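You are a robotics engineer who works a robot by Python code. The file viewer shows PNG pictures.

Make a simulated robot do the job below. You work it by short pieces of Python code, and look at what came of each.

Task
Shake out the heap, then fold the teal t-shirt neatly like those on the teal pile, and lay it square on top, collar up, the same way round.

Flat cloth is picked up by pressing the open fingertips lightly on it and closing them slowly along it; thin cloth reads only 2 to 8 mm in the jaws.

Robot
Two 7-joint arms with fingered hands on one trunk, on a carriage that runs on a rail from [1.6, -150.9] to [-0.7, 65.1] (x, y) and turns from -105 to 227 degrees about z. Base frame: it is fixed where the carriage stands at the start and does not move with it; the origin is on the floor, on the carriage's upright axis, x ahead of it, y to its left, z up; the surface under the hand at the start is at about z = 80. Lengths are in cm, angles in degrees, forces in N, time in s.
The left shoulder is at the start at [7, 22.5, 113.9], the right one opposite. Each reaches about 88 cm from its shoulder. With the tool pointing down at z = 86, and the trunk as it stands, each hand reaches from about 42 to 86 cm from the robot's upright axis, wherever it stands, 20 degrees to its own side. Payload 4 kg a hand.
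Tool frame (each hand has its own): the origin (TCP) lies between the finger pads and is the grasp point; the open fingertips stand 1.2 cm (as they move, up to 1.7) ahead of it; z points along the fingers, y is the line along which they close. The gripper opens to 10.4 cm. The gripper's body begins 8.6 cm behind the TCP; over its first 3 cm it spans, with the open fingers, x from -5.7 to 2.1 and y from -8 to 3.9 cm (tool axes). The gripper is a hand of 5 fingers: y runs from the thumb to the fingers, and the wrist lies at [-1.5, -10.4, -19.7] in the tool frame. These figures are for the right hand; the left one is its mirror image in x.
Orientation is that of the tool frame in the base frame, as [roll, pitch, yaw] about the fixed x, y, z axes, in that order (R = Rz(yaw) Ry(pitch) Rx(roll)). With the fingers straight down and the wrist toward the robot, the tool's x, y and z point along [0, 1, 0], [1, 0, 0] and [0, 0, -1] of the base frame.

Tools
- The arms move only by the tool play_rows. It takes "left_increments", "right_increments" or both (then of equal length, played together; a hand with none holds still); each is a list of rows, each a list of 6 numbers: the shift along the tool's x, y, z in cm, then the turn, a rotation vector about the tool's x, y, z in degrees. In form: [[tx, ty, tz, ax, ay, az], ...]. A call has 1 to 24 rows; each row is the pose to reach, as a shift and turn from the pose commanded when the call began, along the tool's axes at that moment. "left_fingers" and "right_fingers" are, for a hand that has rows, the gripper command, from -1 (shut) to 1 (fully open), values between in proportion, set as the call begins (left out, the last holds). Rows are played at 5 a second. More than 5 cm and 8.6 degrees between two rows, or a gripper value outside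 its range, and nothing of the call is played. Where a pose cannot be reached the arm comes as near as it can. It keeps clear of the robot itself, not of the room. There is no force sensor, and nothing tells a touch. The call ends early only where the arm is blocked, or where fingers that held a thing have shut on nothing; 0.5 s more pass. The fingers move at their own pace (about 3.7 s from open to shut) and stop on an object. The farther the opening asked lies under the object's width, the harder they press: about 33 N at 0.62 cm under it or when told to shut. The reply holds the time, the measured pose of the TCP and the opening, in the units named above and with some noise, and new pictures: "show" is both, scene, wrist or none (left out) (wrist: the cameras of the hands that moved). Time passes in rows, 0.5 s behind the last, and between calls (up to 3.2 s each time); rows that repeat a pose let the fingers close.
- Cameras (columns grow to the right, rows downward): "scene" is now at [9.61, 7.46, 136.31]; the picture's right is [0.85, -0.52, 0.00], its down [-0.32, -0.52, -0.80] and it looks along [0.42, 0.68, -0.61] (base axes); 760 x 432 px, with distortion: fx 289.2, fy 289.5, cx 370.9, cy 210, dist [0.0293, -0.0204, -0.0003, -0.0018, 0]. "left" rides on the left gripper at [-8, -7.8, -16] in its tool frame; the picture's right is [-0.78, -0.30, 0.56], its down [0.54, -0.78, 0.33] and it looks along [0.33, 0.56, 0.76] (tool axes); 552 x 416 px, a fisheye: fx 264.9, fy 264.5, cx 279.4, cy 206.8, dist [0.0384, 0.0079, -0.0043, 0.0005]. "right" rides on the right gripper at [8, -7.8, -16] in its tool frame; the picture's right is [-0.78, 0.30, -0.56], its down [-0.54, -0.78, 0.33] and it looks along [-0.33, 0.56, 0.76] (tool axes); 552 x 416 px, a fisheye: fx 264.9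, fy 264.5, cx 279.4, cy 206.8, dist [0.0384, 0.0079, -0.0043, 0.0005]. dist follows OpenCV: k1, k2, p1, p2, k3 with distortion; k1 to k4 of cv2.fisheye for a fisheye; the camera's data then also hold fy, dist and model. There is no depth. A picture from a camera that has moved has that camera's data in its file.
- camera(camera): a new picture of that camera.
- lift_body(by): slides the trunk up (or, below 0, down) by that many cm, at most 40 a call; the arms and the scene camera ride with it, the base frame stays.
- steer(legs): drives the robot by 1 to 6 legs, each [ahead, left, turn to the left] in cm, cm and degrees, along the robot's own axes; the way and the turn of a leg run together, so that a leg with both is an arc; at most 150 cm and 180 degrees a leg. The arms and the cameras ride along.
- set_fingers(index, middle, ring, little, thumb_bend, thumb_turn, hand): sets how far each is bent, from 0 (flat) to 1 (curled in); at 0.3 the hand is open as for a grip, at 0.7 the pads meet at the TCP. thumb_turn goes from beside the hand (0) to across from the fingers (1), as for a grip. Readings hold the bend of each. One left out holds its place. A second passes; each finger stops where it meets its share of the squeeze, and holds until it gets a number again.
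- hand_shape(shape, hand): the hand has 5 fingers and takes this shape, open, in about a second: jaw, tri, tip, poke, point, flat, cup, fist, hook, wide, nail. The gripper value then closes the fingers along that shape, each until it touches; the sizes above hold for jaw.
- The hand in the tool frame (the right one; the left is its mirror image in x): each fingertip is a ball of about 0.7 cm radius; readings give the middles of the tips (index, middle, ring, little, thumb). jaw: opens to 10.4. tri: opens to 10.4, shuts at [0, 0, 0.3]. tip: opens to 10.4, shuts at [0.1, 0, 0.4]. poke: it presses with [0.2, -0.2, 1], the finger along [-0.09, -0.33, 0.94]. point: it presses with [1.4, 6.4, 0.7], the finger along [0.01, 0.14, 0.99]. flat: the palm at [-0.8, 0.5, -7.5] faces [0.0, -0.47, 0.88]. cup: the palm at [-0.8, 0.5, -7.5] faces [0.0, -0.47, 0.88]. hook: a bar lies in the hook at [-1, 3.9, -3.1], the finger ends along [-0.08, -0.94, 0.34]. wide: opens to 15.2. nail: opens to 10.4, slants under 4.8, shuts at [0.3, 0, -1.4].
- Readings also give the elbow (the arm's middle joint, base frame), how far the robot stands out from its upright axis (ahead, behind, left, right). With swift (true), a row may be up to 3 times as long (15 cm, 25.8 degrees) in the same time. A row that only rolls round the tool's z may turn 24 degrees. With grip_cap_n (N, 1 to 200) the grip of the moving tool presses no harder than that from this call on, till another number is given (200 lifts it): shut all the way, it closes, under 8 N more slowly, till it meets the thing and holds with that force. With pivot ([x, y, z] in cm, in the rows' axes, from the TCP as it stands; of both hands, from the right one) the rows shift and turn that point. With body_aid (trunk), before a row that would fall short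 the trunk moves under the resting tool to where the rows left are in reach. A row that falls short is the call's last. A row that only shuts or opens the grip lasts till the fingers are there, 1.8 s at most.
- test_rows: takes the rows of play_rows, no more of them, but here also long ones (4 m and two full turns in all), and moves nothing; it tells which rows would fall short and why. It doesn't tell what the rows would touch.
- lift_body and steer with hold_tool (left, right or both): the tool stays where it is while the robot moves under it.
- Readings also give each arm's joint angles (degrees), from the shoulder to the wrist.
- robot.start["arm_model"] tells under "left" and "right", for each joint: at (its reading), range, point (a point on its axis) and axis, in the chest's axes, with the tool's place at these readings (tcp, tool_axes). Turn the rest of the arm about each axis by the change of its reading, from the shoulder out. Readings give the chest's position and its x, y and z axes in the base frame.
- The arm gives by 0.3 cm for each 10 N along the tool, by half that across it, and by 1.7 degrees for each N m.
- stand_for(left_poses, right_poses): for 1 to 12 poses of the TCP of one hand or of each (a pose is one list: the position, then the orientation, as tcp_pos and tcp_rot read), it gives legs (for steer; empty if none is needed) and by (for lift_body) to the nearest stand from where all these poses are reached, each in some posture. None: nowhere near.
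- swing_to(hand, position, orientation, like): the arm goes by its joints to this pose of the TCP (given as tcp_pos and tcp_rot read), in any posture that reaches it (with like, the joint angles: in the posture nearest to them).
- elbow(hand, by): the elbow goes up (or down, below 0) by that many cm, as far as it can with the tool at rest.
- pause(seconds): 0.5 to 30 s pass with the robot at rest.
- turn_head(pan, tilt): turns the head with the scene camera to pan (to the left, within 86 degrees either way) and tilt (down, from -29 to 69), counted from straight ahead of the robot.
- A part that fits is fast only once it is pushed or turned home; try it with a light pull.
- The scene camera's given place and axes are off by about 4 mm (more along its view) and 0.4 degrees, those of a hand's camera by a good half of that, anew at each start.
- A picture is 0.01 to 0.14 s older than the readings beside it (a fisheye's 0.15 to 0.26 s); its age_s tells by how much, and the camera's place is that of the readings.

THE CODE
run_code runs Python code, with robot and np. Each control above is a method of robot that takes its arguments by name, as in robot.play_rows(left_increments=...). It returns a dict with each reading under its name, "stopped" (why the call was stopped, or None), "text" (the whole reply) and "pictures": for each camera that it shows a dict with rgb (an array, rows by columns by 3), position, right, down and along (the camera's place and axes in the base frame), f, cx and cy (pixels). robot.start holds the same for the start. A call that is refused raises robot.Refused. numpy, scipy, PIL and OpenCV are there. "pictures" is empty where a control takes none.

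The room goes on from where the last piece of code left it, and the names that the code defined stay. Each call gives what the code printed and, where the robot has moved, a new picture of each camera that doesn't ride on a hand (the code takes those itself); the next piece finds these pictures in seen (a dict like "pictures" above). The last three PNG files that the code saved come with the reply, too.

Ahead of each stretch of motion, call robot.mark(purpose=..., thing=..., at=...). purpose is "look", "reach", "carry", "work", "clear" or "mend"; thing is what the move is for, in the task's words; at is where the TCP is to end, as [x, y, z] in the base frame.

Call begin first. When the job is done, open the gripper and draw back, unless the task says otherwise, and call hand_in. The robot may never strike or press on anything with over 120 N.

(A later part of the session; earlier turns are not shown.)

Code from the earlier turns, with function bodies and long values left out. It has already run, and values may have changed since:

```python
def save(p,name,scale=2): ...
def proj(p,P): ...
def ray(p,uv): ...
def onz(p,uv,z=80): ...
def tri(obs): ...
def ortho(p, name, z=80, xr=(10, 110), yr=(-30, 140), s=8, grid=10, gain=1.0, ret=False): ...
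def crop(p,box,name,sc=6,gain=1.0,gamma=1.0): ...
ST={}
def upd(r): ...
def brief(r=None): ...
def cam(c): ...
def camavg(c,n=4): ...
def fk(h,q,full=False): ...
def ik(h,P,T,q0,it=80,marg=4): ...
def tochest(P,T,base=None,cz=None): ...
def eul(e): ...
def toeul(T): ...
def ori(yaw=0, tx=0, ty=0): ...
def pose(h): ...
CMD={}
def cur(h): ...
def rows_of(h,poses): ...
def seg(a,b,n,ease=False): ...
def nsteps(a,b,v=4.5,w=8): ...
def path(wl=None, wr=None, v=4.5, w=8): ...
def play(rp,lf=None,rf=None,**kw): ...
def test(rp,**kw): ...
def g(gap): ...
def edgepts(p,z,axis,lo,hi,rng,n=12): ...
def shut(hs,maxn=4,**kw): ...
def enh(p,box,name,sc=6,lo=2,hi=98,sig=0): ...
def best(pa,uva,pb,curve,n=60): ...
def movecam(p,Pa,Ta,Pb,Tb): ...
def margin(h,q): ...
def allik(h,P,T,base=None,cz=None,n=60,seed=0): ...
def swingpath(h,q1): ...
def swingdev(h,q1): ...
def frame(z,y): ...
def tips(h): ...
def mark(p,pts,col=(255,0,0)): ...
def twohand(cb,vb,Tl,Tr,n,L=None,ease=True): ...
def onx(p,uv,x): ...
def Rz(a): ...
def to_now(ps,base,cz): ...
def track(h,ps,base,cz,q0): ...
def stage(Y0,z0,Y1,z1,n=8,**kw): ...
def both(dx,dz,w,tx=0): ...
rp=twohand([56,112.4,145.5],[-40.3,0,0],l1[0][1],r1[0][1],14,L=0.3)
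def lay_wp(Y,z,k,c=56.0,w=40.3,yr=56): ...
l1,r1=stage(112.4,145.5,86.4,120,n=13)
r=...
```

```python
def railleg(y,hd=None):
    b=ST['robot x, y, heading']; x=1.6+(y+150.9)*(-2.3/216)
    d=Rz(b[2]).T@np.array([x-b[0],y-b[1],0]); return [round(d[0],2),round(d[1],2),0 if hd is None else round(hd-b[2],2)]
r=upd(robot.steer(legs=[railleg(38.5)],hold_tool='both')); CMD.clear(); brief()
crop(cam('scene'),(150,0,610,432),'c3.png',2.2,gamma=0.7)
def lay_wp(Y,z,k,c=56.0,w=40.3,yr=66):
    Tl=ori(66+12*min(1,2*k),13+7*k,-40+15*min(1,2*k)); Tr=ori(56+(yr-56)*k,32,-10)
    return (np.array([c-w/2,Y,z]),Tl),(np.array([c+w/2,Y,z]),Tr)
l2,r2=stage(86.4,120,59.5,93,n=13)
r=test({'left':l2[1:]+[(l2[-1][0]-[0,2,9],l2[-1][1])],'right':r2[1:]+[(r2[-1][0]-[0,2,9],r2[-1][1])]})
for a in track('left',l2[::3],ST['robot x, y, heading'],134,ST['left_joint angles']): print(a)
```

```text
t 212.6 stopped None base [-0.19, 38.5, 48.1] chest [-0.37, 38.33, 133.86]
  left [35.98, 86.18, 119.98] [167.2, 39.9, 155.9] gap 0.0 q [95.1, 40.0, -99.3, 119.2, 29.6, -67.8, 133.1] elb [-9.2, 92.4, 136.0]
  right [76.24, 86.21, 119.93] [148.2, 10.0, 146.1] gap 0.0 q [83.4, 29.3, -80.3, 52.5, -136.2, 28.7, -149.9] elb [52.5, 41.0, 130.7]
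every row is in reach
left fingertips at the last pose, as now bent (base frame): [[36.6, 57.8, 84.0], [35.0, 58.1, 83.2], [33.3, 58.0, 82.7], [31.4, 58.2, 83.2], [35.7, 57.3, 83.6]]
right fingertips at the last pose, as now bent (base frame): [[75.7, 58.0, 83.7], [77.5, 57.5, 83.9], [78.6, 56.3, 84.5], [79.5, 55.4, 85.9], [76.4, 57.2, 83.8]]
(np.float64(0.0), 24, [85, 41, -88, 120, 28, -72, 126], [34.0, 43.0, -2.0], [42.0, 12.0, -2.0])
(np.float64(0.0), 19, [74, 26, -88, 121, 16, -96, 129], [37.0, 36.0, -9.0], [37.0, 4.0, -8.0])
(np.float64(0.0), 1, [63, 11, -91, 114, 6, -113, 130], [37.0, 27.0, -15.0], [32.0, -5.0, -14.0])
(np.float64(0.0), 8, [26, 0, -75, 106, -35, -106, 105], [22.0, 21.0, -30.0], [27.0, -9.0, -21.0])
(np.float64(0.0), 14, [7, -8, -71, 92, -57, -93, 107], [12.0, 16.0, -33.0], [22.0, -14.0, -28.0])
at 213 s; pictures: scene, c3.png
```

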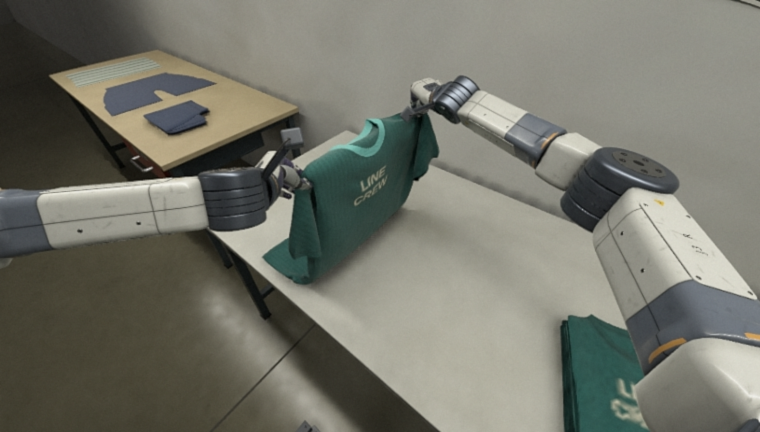

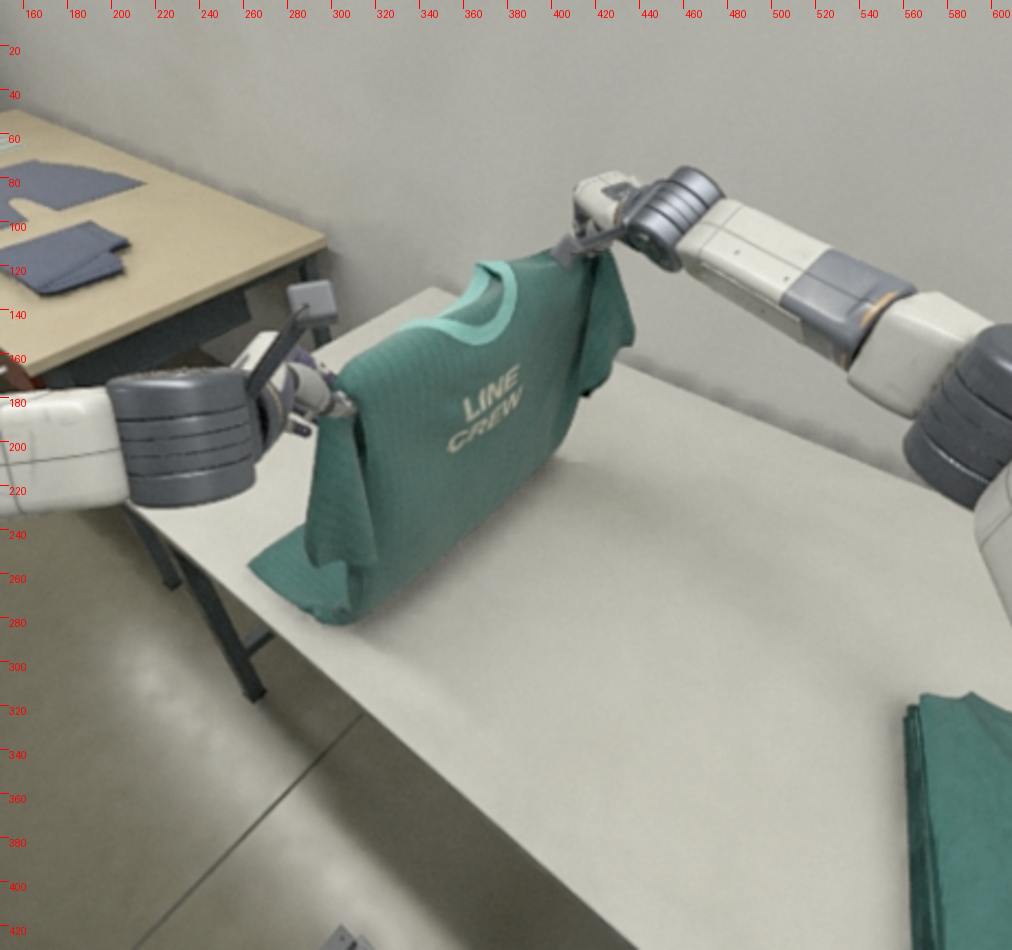

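```python
r=play({'left':l2[1:],'right':r2[1:]}); brief()
S22=cam('scene'); crop(S22,(150,100,660,432),'c3.png',2.2,gamma=0.7)
crop(cam('left'),(100,0,552,416),'c1.png',2.2,gamma=0.7); crop(cam('right'),(0,0,452,416),'c2.png',2.2,gamma=0.7)
```

```text
t 217.1 stopped None base [-0.18, 38.49, 48.1] chest [-0.38, 38.32, 133.96]
  left [35.83, 59.49, 92.99] [160.2, 25.1, 167.9] gap 0.0 q [58.7, -12.6, -118.5, 92.6, 12.1, -114.9, 157.9] elb [12.9, 72.9, 116.1]
  right [76.11, 59.48, 93.04] [147.9, 10.3, 155.7] gap 0.0 q [38.8, 57.4, -63.6, 67.9, -149.9, -7.8, -151.0] elb [50.3, 19.5, 119.1]
at 218 s; pictures: scene, c3.png, c1.png, c2.png
```

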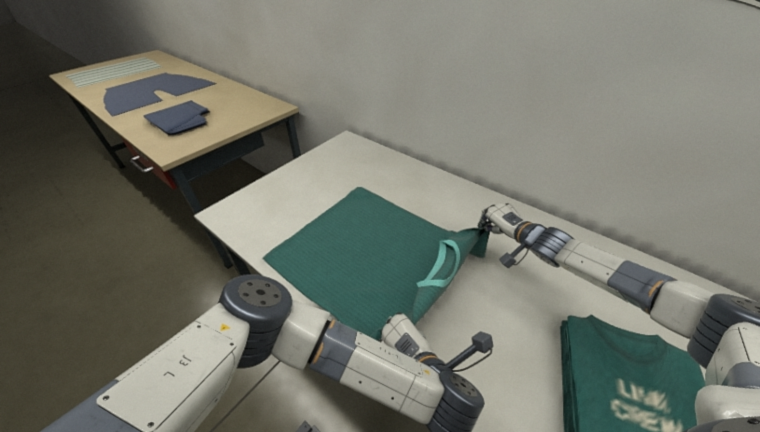

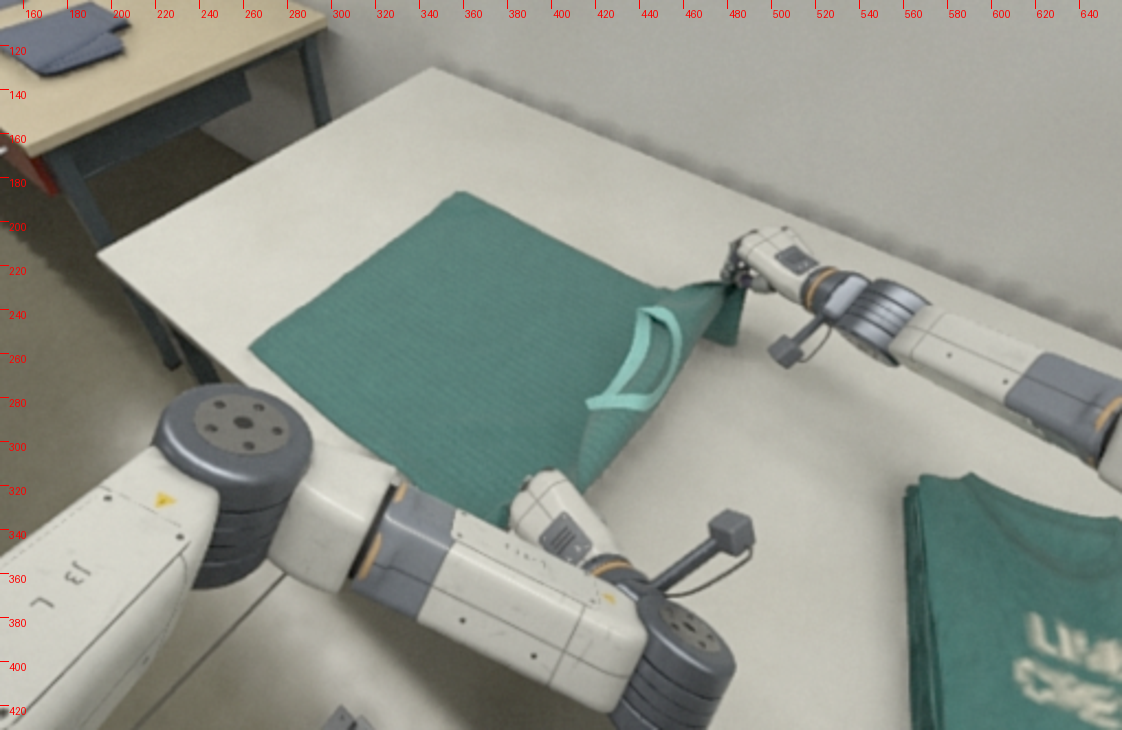

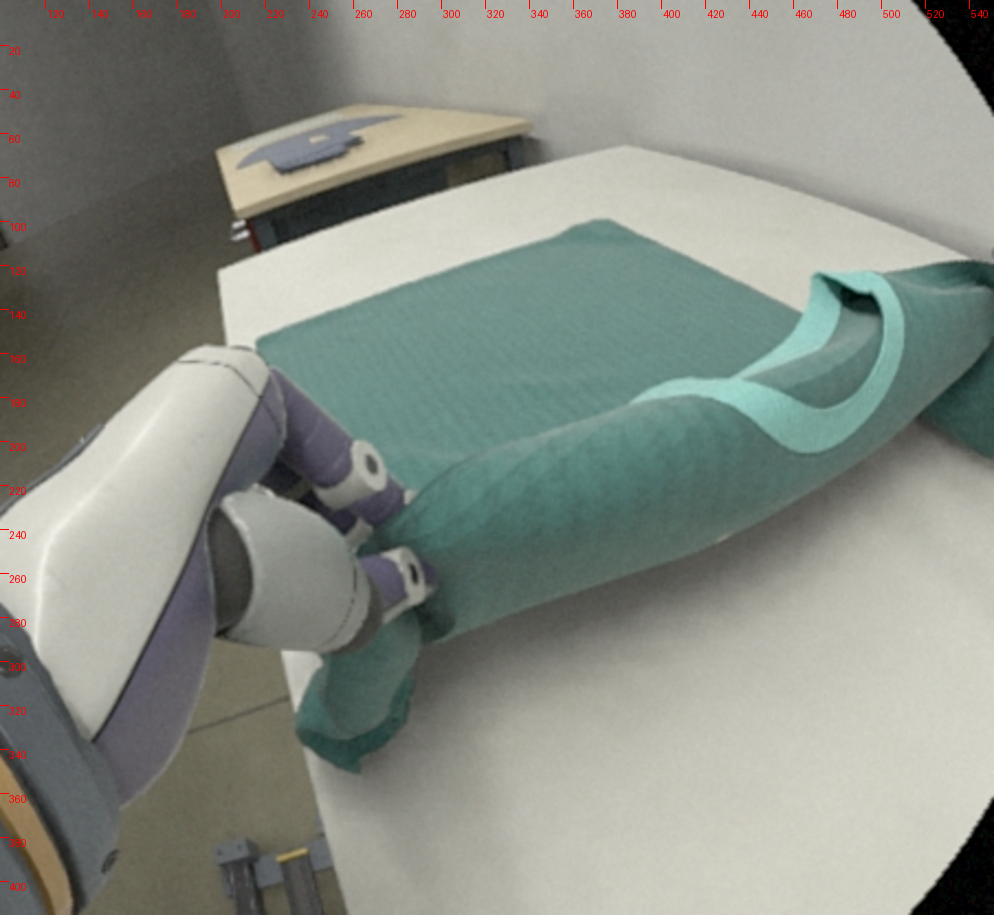

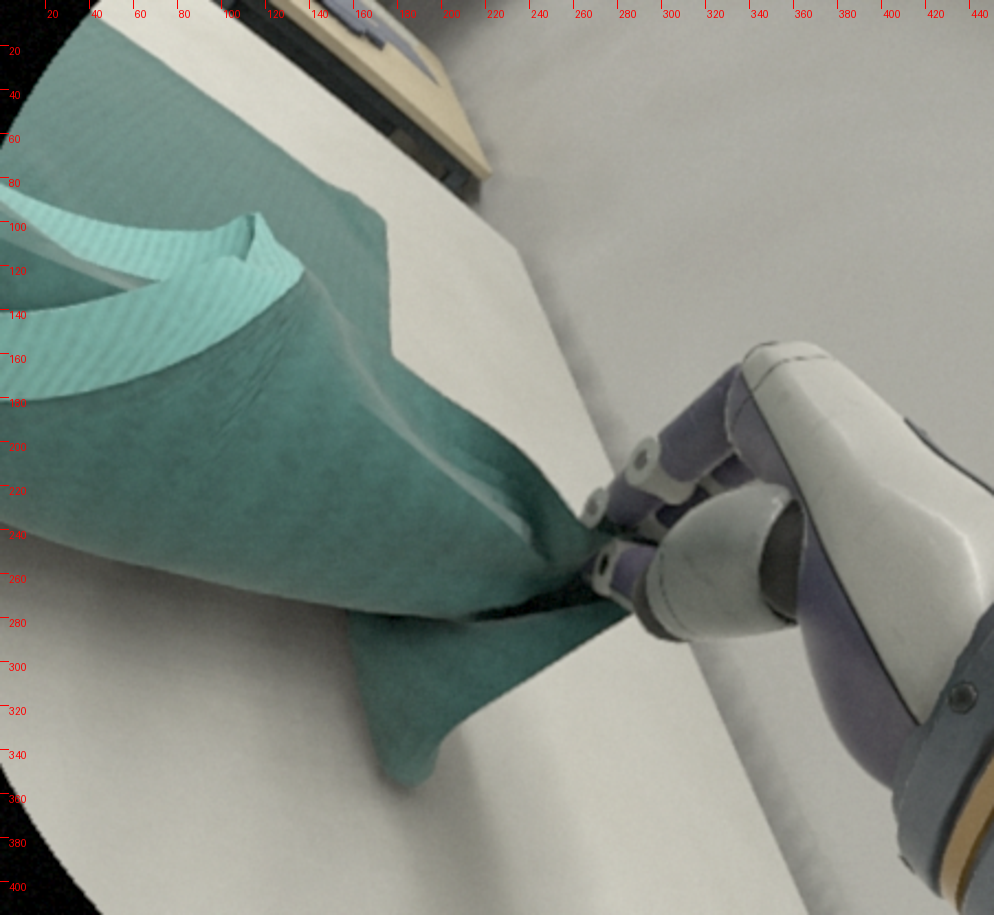

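```python
print(onz(S22,(263,257),80.3).round(1),onz(S22,(359,187),80.3).round(1),onz(S22,(445,228),80.3).round(1),onz(S22,(330,311),80.3).round(1))
def wp3(Y,z,k,w=40.3):
    return (np.array([56-w/2,Y,z]),ori(78-3*k,20+20*k,-25+3*k)),(np.array([56+w/2,Y,z]),ori(66+2*k,32+7*k,-10+5*k))
W=[wp3(59.5,93,0),wp3(56,91,0.2),wp3(53,88.5,0.45),wp3(50.5,86,0.7),wp3(48.5,84.3,0.9),wp3(47.5,83.3,1)]
for y0,hd in((20,48),(16,48),(18,55)):
    B=[-0.2,y0,hd]; print(B)
    r=test({'left':to_now([w[0] for w in W],B,134),'right':to_now([w[1] for w in W],B,134)})
    print(track('left',[W[0][0],W[-1][0]],B,134,ST['left_joint angles'])); print(track('right',[W[0][1],W[-1][1]],B,134,ST['right_joint angles']))
for h,(P,T) in zip(('left','right'),W[-1]):
    s=1 if h=='right' else -1
    print(h,[(P+T@np.array([s*a[0],a[1],a[2]])).round(1).tolist() for a in([-1.5,-10.4,-19.7],[8,-7.8,-16],[2.1,-8,-8.6],[-5.7,-8,-8.6],[0,-3,0],[-4.3,0,-1.2])])
```

```text
[ 30.8 109.9  80.3] [ 76.6 109.6  80.3] [79.  71.4 80.3] [31.6 80.3 80.3]
[-0.2, 20, 48]
left hand would fall short: row 6 (row 6: the arm would meet the robot's body; short by 0.4 cm and 1.0 degrees; the last pose is in reach with the trunk moved by -5.0 cm; with body_aid the robot looks for a place from which the rows are in reach)
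left fingertips at the last pose, as now bent (base frame): [[36.6, 66.4, 83.4], [35.0, 66.8, 82.6], [33.3, 66.7, 82.1], [31.4, 66.6, 82.5], [35.7, 66.0, 82.8]]
right fingertips at the last pose, as now bent (base frame): [[75.6, 66.7, 83.1], [77.5, 66.2, 83.2], [78.7, 65.0, 83.5], [79.7, 64.0, 84.7], [76.3, 65.8, 83.0]]
[(np.float64(0.0), 18, [52, 15, -98, 97, -8, -96, 135], [33.0, 29.0, -21.0], [35.0, -2.0, -28.0]), (np.float64(0.0), 14, [20, -9, -87, 60, -54, -97, 134], [18.0, 15.0, -31.0], [24.0, -14.0, -43.0])]
[(np.float64(0.0), 20, [61, 30, -87, 37, -138, -9, -152], [34.0, -38.0, -15.0], [62.0, -36.0, -30.0]), (np.float64(0.0), 8, [48, 26, -101, 11, -129, -44, -142], [30.0, -36.0, -21.0], [52.0, -46.0, -42.0])]
[-0.2, 16, 48]
right hand would fall short: row 4, 5, 6 (row 4: the arm is stretched; short by 0.9 cm and 1.0 degrees; the last pose is in reach with the trunk moved by -15.0 cm; with body_aid the robot looks for a place from which the rows are in reach)
left fingertips at the last pose, as now bent (base frame): [[36.6, 70.4, 83.4], [35.0, 70.8, 82.6], [33.3, 70.7, 82.1], [31.4, 70.6, 82.5], [35.7, 70.0, 82.8]]
right fingertips at the last pose, as now bent (base frame): [[75.6, 70.7, 83.1], [77.5, 70.2, 83.2], [78.7, 69.0, 83.5], [79.7, 68.0, 84.7], [76.3, 69.8, 83.0]]
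[(np.float64(0.0), 24, [54, 18, -97, 96, -6, -91, 135], [33.0, 31.0, -20.0], [38.0, 1.0, -28.0]), (np.float64(0.0), 18, [23, -5, -87, 63, -51, -95, 134], [20.0, 18.0, -31.0], [27.0, -11.0, -43.0])]
[(np.float64(0.0), 13, [65, 17, -108, 16, -133, -17, -136], [37.0, -30.0, -14.0], [65.0, -33.0, -30.0]), (np.float64(1.0), 4, [50, 21, -103, 7, -127, -40, -141], [32.0, -33.0, -21.0], [55.0, -43.0, -41.0])]
[-0.2, 18, 55]
left hand would fall short: row 6 (row 6: the arm would meet the robot's body; short by 1.4 cm and 2.0 degrees; the last pose is in reach with the trunk moved by -10.0 cm; with body_aid the robot looks for a place from which the rows are in reach)
left fingertips at the last pose, as now bent (base frame): [[39.9, 63.7, 83.4], [38.4, 64.3, 82.6], [36.7, 64.4, 82.1], [34.8, 64.5, 82.5], [39.0, 63.4, 82.7]]
right fingertips at the last pose, as now bent (base frame): [[78.7, 59.2, 83.0], [80.5, 58.5, 83.2], [81.6, 57.2, 83.5], [82.4, 56.0, 84.7], [79.4, 58.3, 83.0]]
[(np.float64(0.0), 25, [53, 9, -98, 91, -7, -89, 132], [34.0, 26.0, -21.0], [36.0, -5.0, -28.0]), (np.float64(0.0), 11, [21, -12, -90, 56, -54, -92, 134], [19.0, 14.0, -31.0], [24.0, -15.0, -43.0])]
[(np.float64(0.0), 17, [54, 38, -72, 44, -142, -5, -155], [30.0, -42.0, -16.0], [59.0, -42.0, -30.0]), (np.float64(0.0), 21, [43, 39, -86, 26, -130, -38, -151], [26.0, -42.0, -20.0], [48.0, -51.0, -42.0])]
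left [[26.1, 28.7, 90.5], [36.2, 30.6, 93.0], [34.2, 35.9, 85.4], [27.2, 37.7, 82.5], [36.0, 45.1, 81.5], [31.5, 47.9, 82.5]]
right [[69.2, 28.2, 92.2], [62.1, 35.8, 90.1], [69.7, 37.6, 84.8], [76.9, 34.6, 85.4], [75.4, 45.3, 81.4], [79.8, 45.2, 84.6]]
at 218 s; pictures: scene
```

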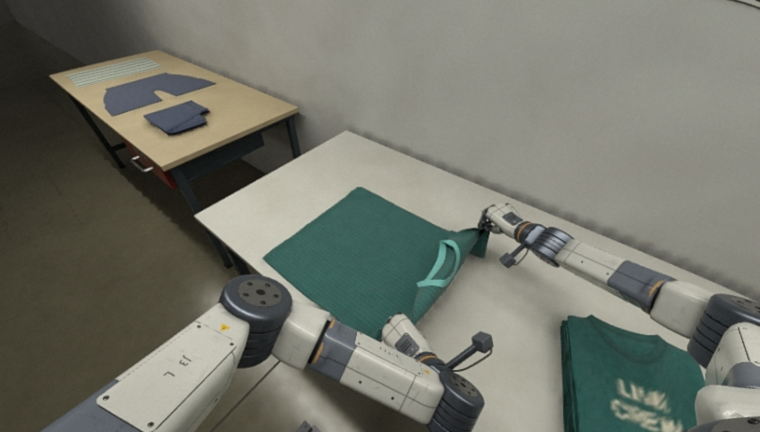

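```python
W=[wp3(59.5,93,0),wp3(56,91,0.2),wp3(52.5,88.5,0.45),wp3(49.5,86,0.7),wp3(47.5,84.3,0.9),wp3(46,83.4,1)]
for y0,hd,cz in((15,48,122),(15,48,118),(12,48,118)):
    B=[-0.2,y0,hd]; print(B,cz)
    r=test({'left':to_now([w[0] for w in W],B,cz),'right':to_now([w[1] for w in W],B,cz)})
    print(track('left',[W[0][0],W[-1][0]],B,cz,ST['left_joint angles'])); print(track('right',[W[0][1],W[-1][1]],B,cz,ST['right_joint angles']))
```

```text
[-0.2, 15, 48] 122
every row is in reach
left fingertips at the last pose, as now bent (base frame): [[36.6, 69.9, 95.5], [35.0, 70.3, 94.7], [33.3, 70.2, 94.2], [31.4, 70.1, 94.6], [35.7, 69.5, 94.9]]
right fingertips at the last pose, as now bent (base frame): [[75.6, 70.2, 95.1], [77.4, 69.7, 95.3], [78.7, 68.5, 95.6], [79.6, 67.4, 96.8], [76.3, 69.3, 95.1]]
[(np.float64(0.0), 15, [70, 21, -98, 109, 10, -99, 133], [37.0, 33.0, -11.0], [39.0, 1.0, -16.0]), (np.float64(0.0), 16, [18, -2, -75, 88, -62, -98, 109], [18.0, 19.0, -32.0], [27.0, -11.0, -31.0])]
[(np.float64(0.0), 28, [76, 32, -98, 47, -135, 2, -143], [36.0, -39.0, -7.0], [66.0, -32.0, -18.0]), (np.float64(0.0), 18, [53, 47, -80, 55, -137, -17, -153], [27.0, -46.0, -14.0], [55.0, -44.0, -30.0])]
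[-0.2, 15, 48] 118
left hand would fall short: row 6 (row 6: joint 6, 7 at its end (1 is at the shoulder); short by 1.7 cm and 2.0 degrees; another posture of the arm reaches the last pose; with body_aid the robot looks for a place from which the rows are in reach)
left fingertips at the last pose, as now bent (base frame): [[36.6, 69.9, 99.5], [35.0, 70.3, 98.7], [33.3, 70.2, 98.2], [31.4, 70.1, 98.6], [35.7, 69.5, 98.9]]
right fingertips at the last pose, as now bent (base frame): [[75.6, 70.2, 99.2], [77.5, 69.7, 99.3], [78.7, 68.5, 99.6], [79.6, 67.4, 100.8], [76.3, 69.3, 99.1]]
[(np.float64(0.0), 13, [77, 22, -98, 112, 16, -101, 134], [38.0, 33.0, -8.0], [39.0, 1.0, -12.0]), (np.float64(1.4), 1, [84, -20, -135, 95, 38, -114, 171], [38.0, 10.0, -5.0], [28.0, -11.0, -27.0])]
[(np.float64(0.0), 29, [82, 34, -103, 52, -132, 5, -142], [36.0, -40.0, -4.0], [66.0, -32.0, -14.0]), (np.float64(0.0), 20, [56, 51, -78, 62, -138, -12, -151], [26.0, -48.0, -13.0], [55.0, -44.0, -26.0])]
[-0.2, 12, 48] 118
every row is in reach
left fingertips at the last pose, as now bent (base frame): [[36.6, 72.9, 99.5], [34.9, 73.3, 98.7], [33.3, 73.2, 98.2], [31.4, 73.1, 98.6], [35.7, 72.5, 98.9]]
right fingertips at the last pose, as now bent (base frame): [[75.6, 73.2, 99.2], [77.4, 72.7, 99.3], [78.6, 71.5, 99.6], [79.6, 70.4, 100.8], [76.3, 72.3, 99.1]]
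[(np.float64(0.0), 18, [77, 25, -97, 110, 15, -97, 131], [38.0, 35.0, -7.0], [41.0, 3.0, -12.0]), (np.float64(0.0), 17, [20, 1, -71, 95, -60, -98, 103], [19.0, 21.0, -32.0], [29.0, -9.0, -27.0])]
[(np.float64(0.0), 32, [86, 26, -115, 43, -124, 0, -139], [38.0, -36.0, -3.0], [68.0, -30.0, -14.0]), (np.float64(0.0), 19, [59, 47, -82, 58, -135, -12, -153], [28.0, -46.0, -13.0], [57.0, -42.0, -26.0])]
at 218 s; pictures: scene
```

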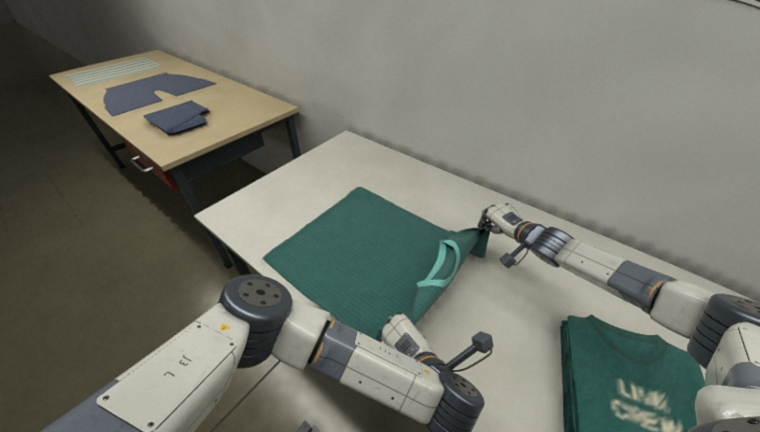

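```python
r=upd(robot.steer(legs=[railleg(17.0)],hold_tool='both')); CMD.clear(); brief()
r=upd(robot.lift_body(by=-11,hold_tool='both')); CMD.clear(); brief()
W=[wp3(56.5,91.5,0.2),wp3(53.5,89.3,0.42),wp3(51,87.2,0.62),wp3(49,85.4,0.8),wp3(47.8,84.2,0.92),wp3(46.8,83.5,1)]
rp=path(wl=[w[0] for w in W],wr=[w[1] for w in W],v=2.2)
r=test(rp)
```

```text
t 222.7 stopped None base [-0.33, 16.83, 48.0] chest [-0.15, 16.89, 133.85]
  left [35.87, 59.53, 92.94] [160.1, 25.0, 167.9] gap 0.0 q [71.0, 12.3, -118.9, 96.3, 10.1, -91.4, 153.6] elb [4.8, 64.2, 122.0]
  right [76.15, 59.44, 93.03] [147.9, 10.3, 155.7] gap 0.0 q [62.5, 21.8, -89.2, 25.0, -150.0, -11.5, -137.5] elb [48.4, 21.0, 119.0]
t 225.2 stopped None base [-0.33, 16.83, 48.0] chest [-0.19, 16.87, 122.99]
  left [35.87, 59.53, 93.03] [160.1, 25.0, 167.9] gap 0.0 q [81.3, 16.2, -111.8, 109.2, 18.9, -98.2, 147.3] elb [4.0, 66.6, 117.3]
  right [76.12, 59.43, 93.18] [147.9, 10.3, 155.7] gap 0.0 q [72.9, 35.4, -92.1, 51.8, -144.1, 4.0, -139.5] elb [53.1, 15.3, 114.4]
every row is in reach
left fingertips at the last pose, as now bent (base frame): [[36.6, 47.1, 83.6], [35.0, 47.5, 82.8], [33.3, 47.4, 82.3], [31.4, 47.3, 82.7], [35.7, 46.7, 82.9]]
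right fingertips at the last pose, as now bent (base frame): [[75.7, 47.4, 83.2], [77.5, 47.0, 83.3], [78.7, 45.8, 83.7], [79.7, 44.7, 84.8], [76.4, 46.7, 83.2]]
at 225 s; pictures: scene
```

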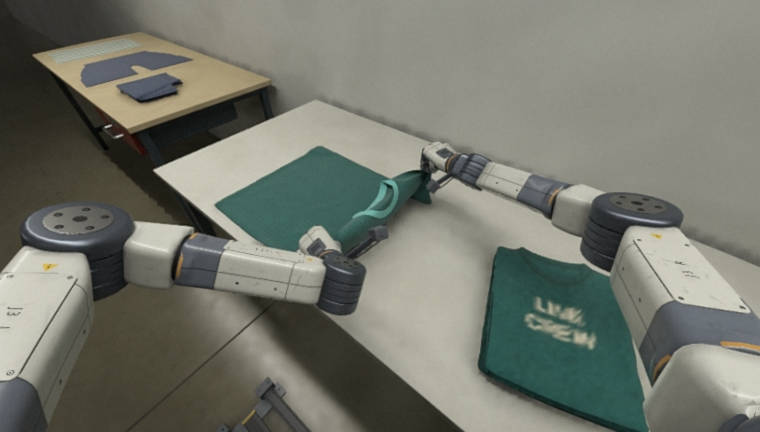

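```python
r=play(rp); brief()
S23=cam('scene'); crop(S23,(180,120,560,380),'c3.png',3,gamma=0.7)
crop(cam('left'),(100,0,552,416),'c1.png',2.2,gamma=0.7); crop(cam('right'),(0,0,452,416),'c2.png',2.2,gamma=0.7)
```

```text
t 229.9 stopped None base [-0.33, 16.84, 48.0] chest [-0.2, 16.9, 122.84]
  left [35.86, 46.85, 83.43] [139.9, 22.0, 164.9] gap 0.0 q [21.8, -1.8, -80.5, 86.4, -56.9, -102.7, 113.3] elb [-1.29, 44.7, 91.5]
  right [76.13, 46.76, 83.46] [141.3, 5.1, 157.8] gap 0.0 q [48.8, 47.0, -72.1, 55.3, -148.3, -16.0, -146.4] elb [51.3, 5.2, 107.1]
at 230 s; pictures: scene, c3.png, c1.png, c2.png
```

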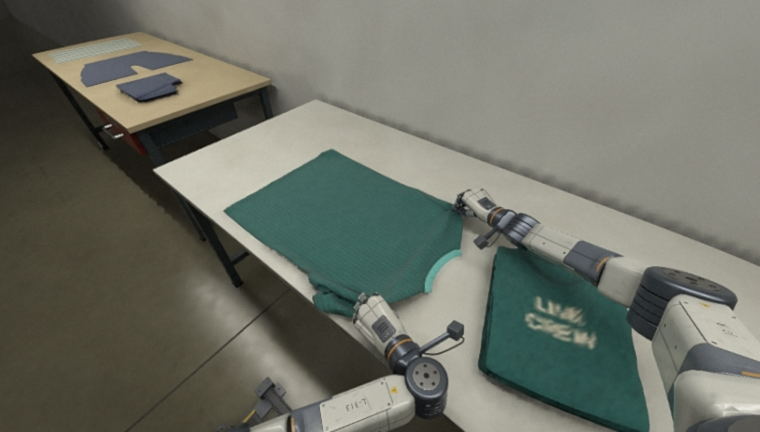

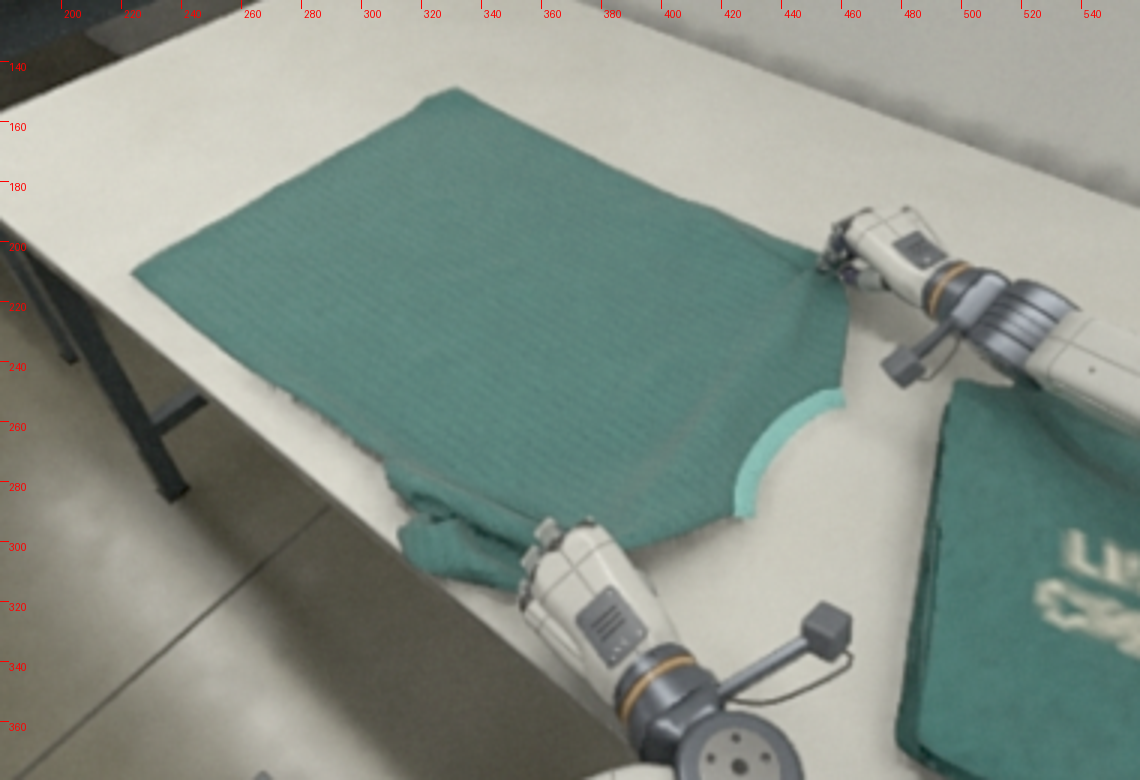

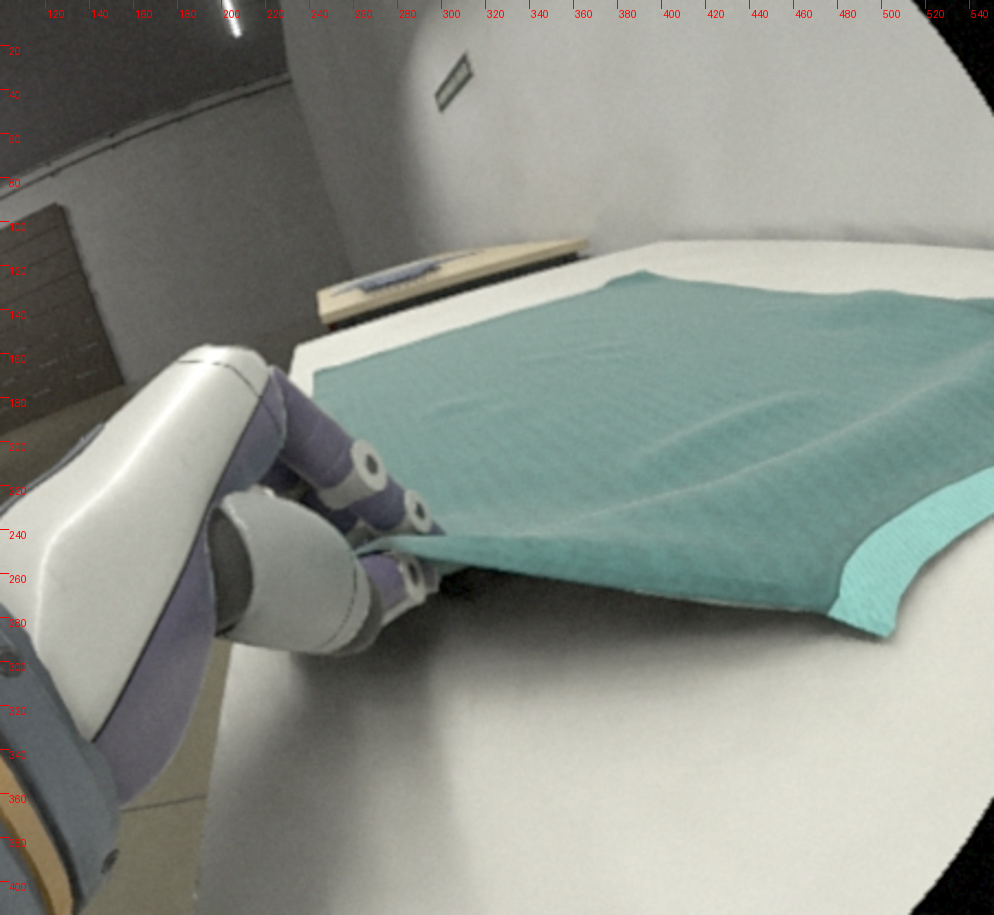

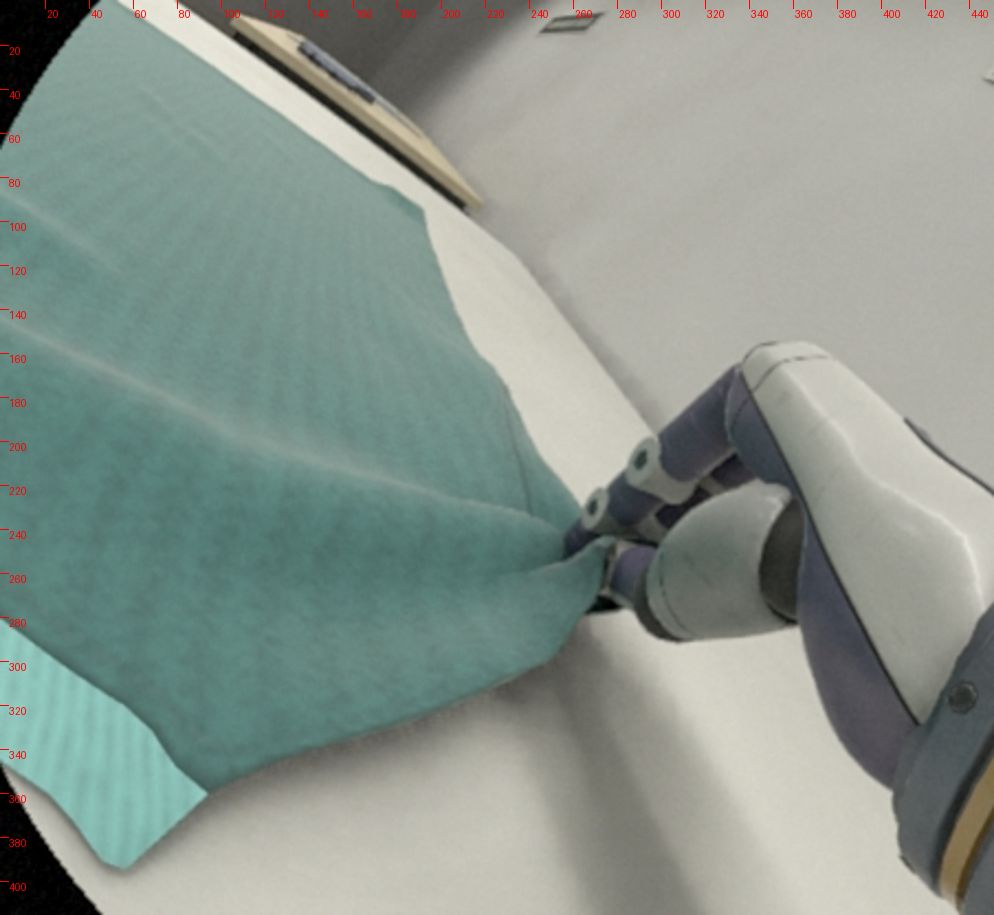

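```python
brief()
S23=camavg('scene',4); R23=camavg('right',3); L23=camavg('left',3)
ortho(S23,'o1.png',z=80.5,xr=(20,95),yr=(28,120),s=12,grid=5,gain=1.25)
enh(S23,(290,170,480,330),'c1.png',6); enh(R23,(120,60,330,330),'c2.png',4)
```

```text
t 229.9 stopped None base [-0.33, 16.84, 48.0] chest [-0.2, 16.9, 122.84]
  left [35.86, 46.85, 83.43] [139.9, 22.0, 164.9] gap 0.0 q [21.8, -1.8, -80.5, 86.4, -56.9, -102.7, 113.3] elb [-1.29, 44.7, 91.5]
  right [76.13, 46.76, 83.46] [141.3, 5.1, 157.8] gap 0.0 q [48.8, 47.0, -72.1, 55.3, -148.3, -16.0, -146.4] elb [51.3, 5.2, 107.1]
at 230 s; pictures: o1.png, c1.png, c2.png
```

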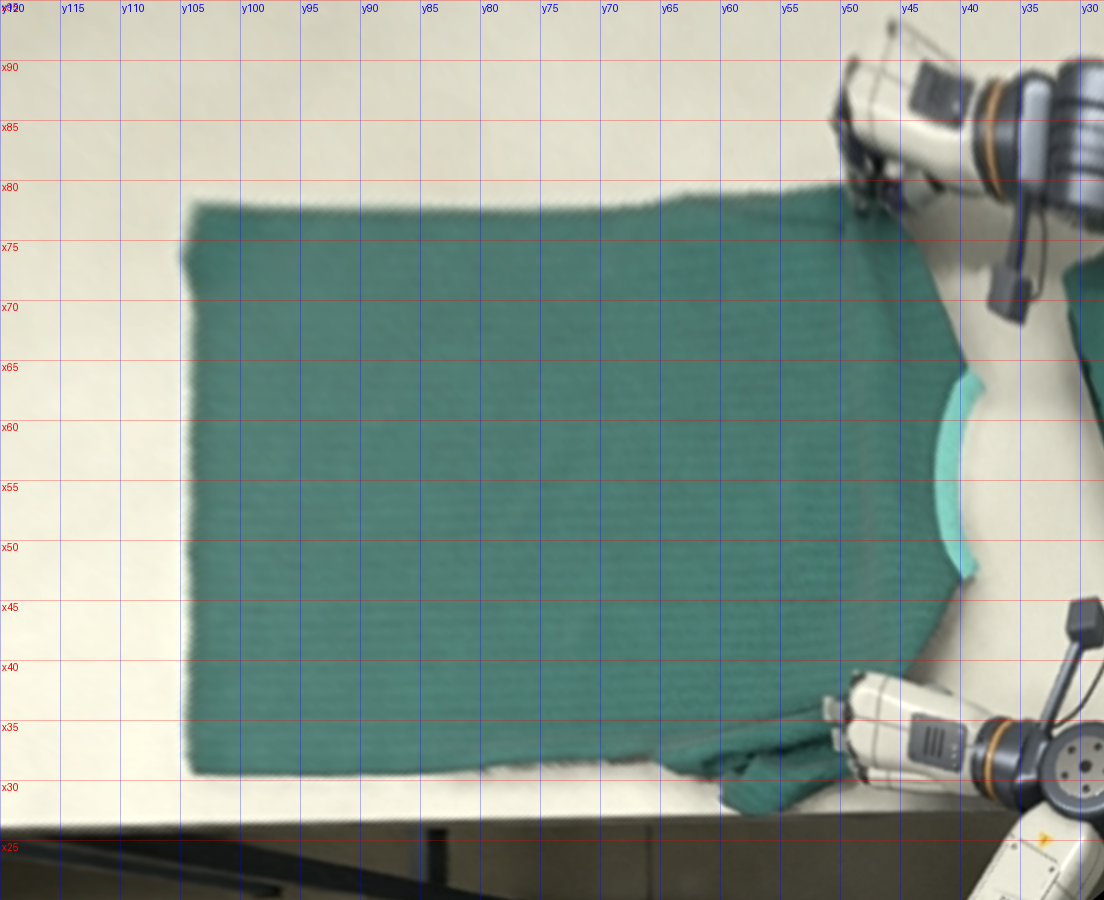

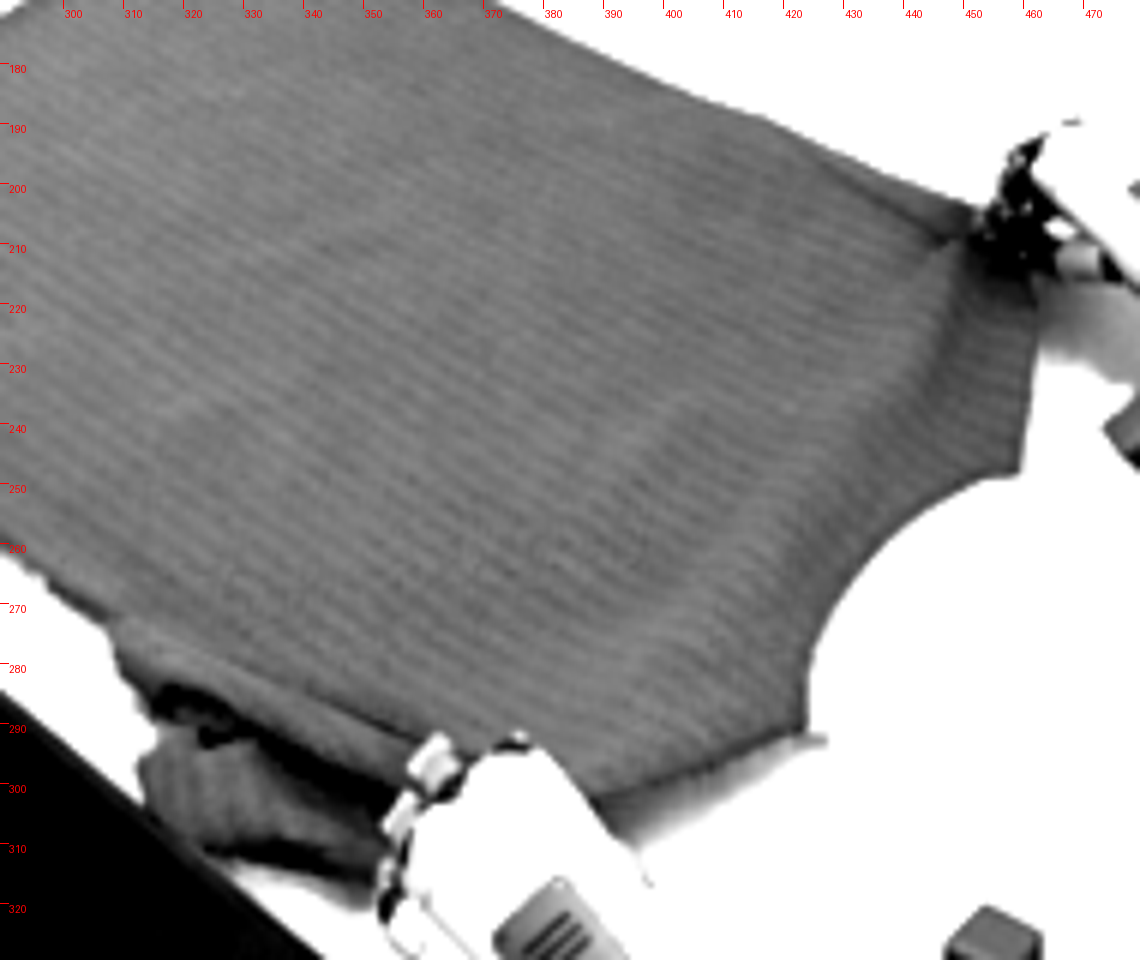

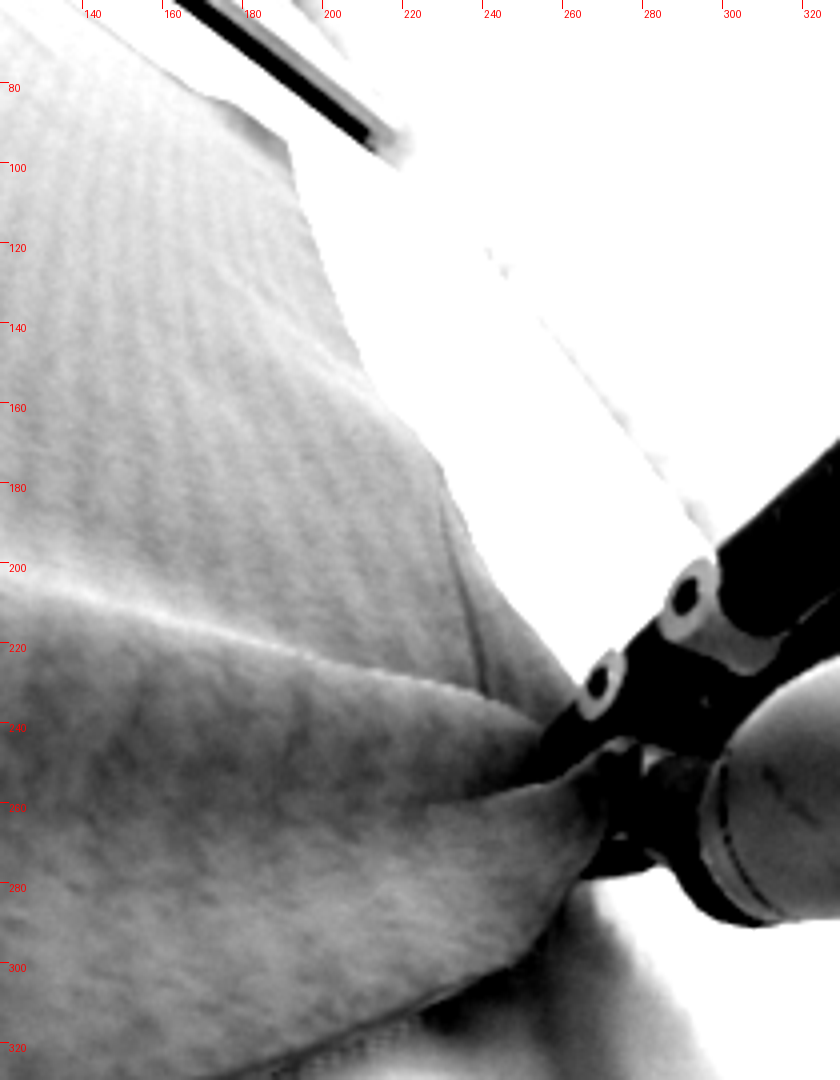

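```python
(pl,tl),(pr,tr)=cur('left'),cur('right')
wl=[(pl+np.array([-1.2,-3.6,0.6]),ori(72,33,-22)),(pl+np.array([-1.5,-5,4]),ori(62,22,-22)),(pl+np.array([2,-2,16]),ori(45,8,-20))]
wr=[(pr+np.array([-0.3,-3.8,0.8]),ori(66,36,-5)),(pr+np.array([-1,-5.5,4.5]),ori(58,28,-3)),(pr+np.array([-8,-6,17]),ori(42,12,0))]
rp=path(wl=wl,wr=wr,v=[1.5,2.5,4],w=7); print(len(rp['left'])); r=test(rp)
```

```text
10
every row is in reach
left fingertips at the last pose, as now bent (base frame): [[38.6, 44.5, 99.3], [37.3, 45.7, 98.7], [35.9, 46.6, 98.4], [34.6, 47.9, 99.1], [37.4, 44.6, 99.0]]
right fingertips at the last pose, as now bent (base frame): [[67.8, 41.4, 100.0], [69.3, 40.3, 99.9], [70.0, 38.7, 100.4], [70.9, 37.6, 101.6], [68.2, 40.4, 100.2]]
at 230 s; pictures: scene
```

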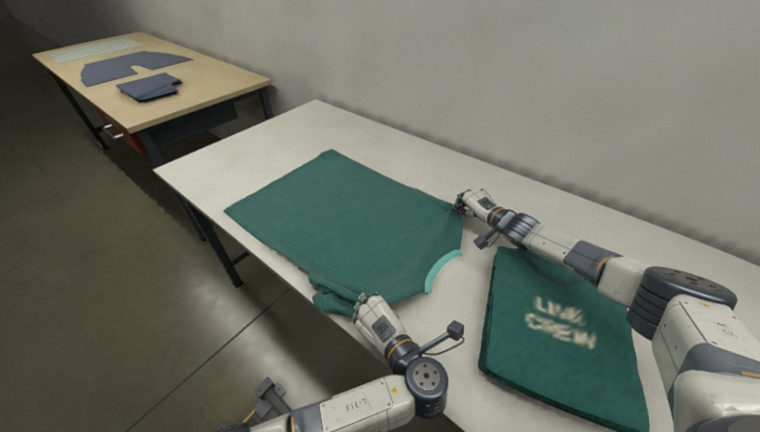

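```python
robot.mark(purpose='clear',thing="let go of the t-shirt's shoulders",at=[38,45,99])
r=play({'left':[cur('left')],'right':[cur('right')]},lf=g(2.4),rf=g(2.4)); print(ST['left_finger_gap'],ST['right_finger_gap'])
n1=5
r=play({h:rp[h][:n1] for h in rp}); brief()
crop(cam('left'),(100,0,552,416),'c1.png',2,gamma=0.7); crop(cam('right'),(0,0,452,416),'c2.png',2,gamma=0.7)
crop(cam('scene'),(180,120,560,380),'c3.png',3,gamma=0.7)
```

```text
2.41 2.46
t 233.4 stopped None base [-0.33, 16.83, 48.0] chest [-0.19, 16.88, 122.84]
  left [34.44, 42.36, 86.22] [154.3, 22.0, 155.2] gap 2.41 q [20.9, 4.5, -79.2, 107.1, -43.7, -97.6, 100.7] elb [-4.4, 46.9, 91.2]
  right [75.36, 41.99, 86.61] [149.4, 3.7, 150.8] gap 2.44 q [42.5, 57.0, -60.7, 75.2, -144.9, 5.6, -148.6] elb [51.2, -1.0, 108.8]
at 233 s; pictures: scene, c1.png, c2.png, c3.png
```

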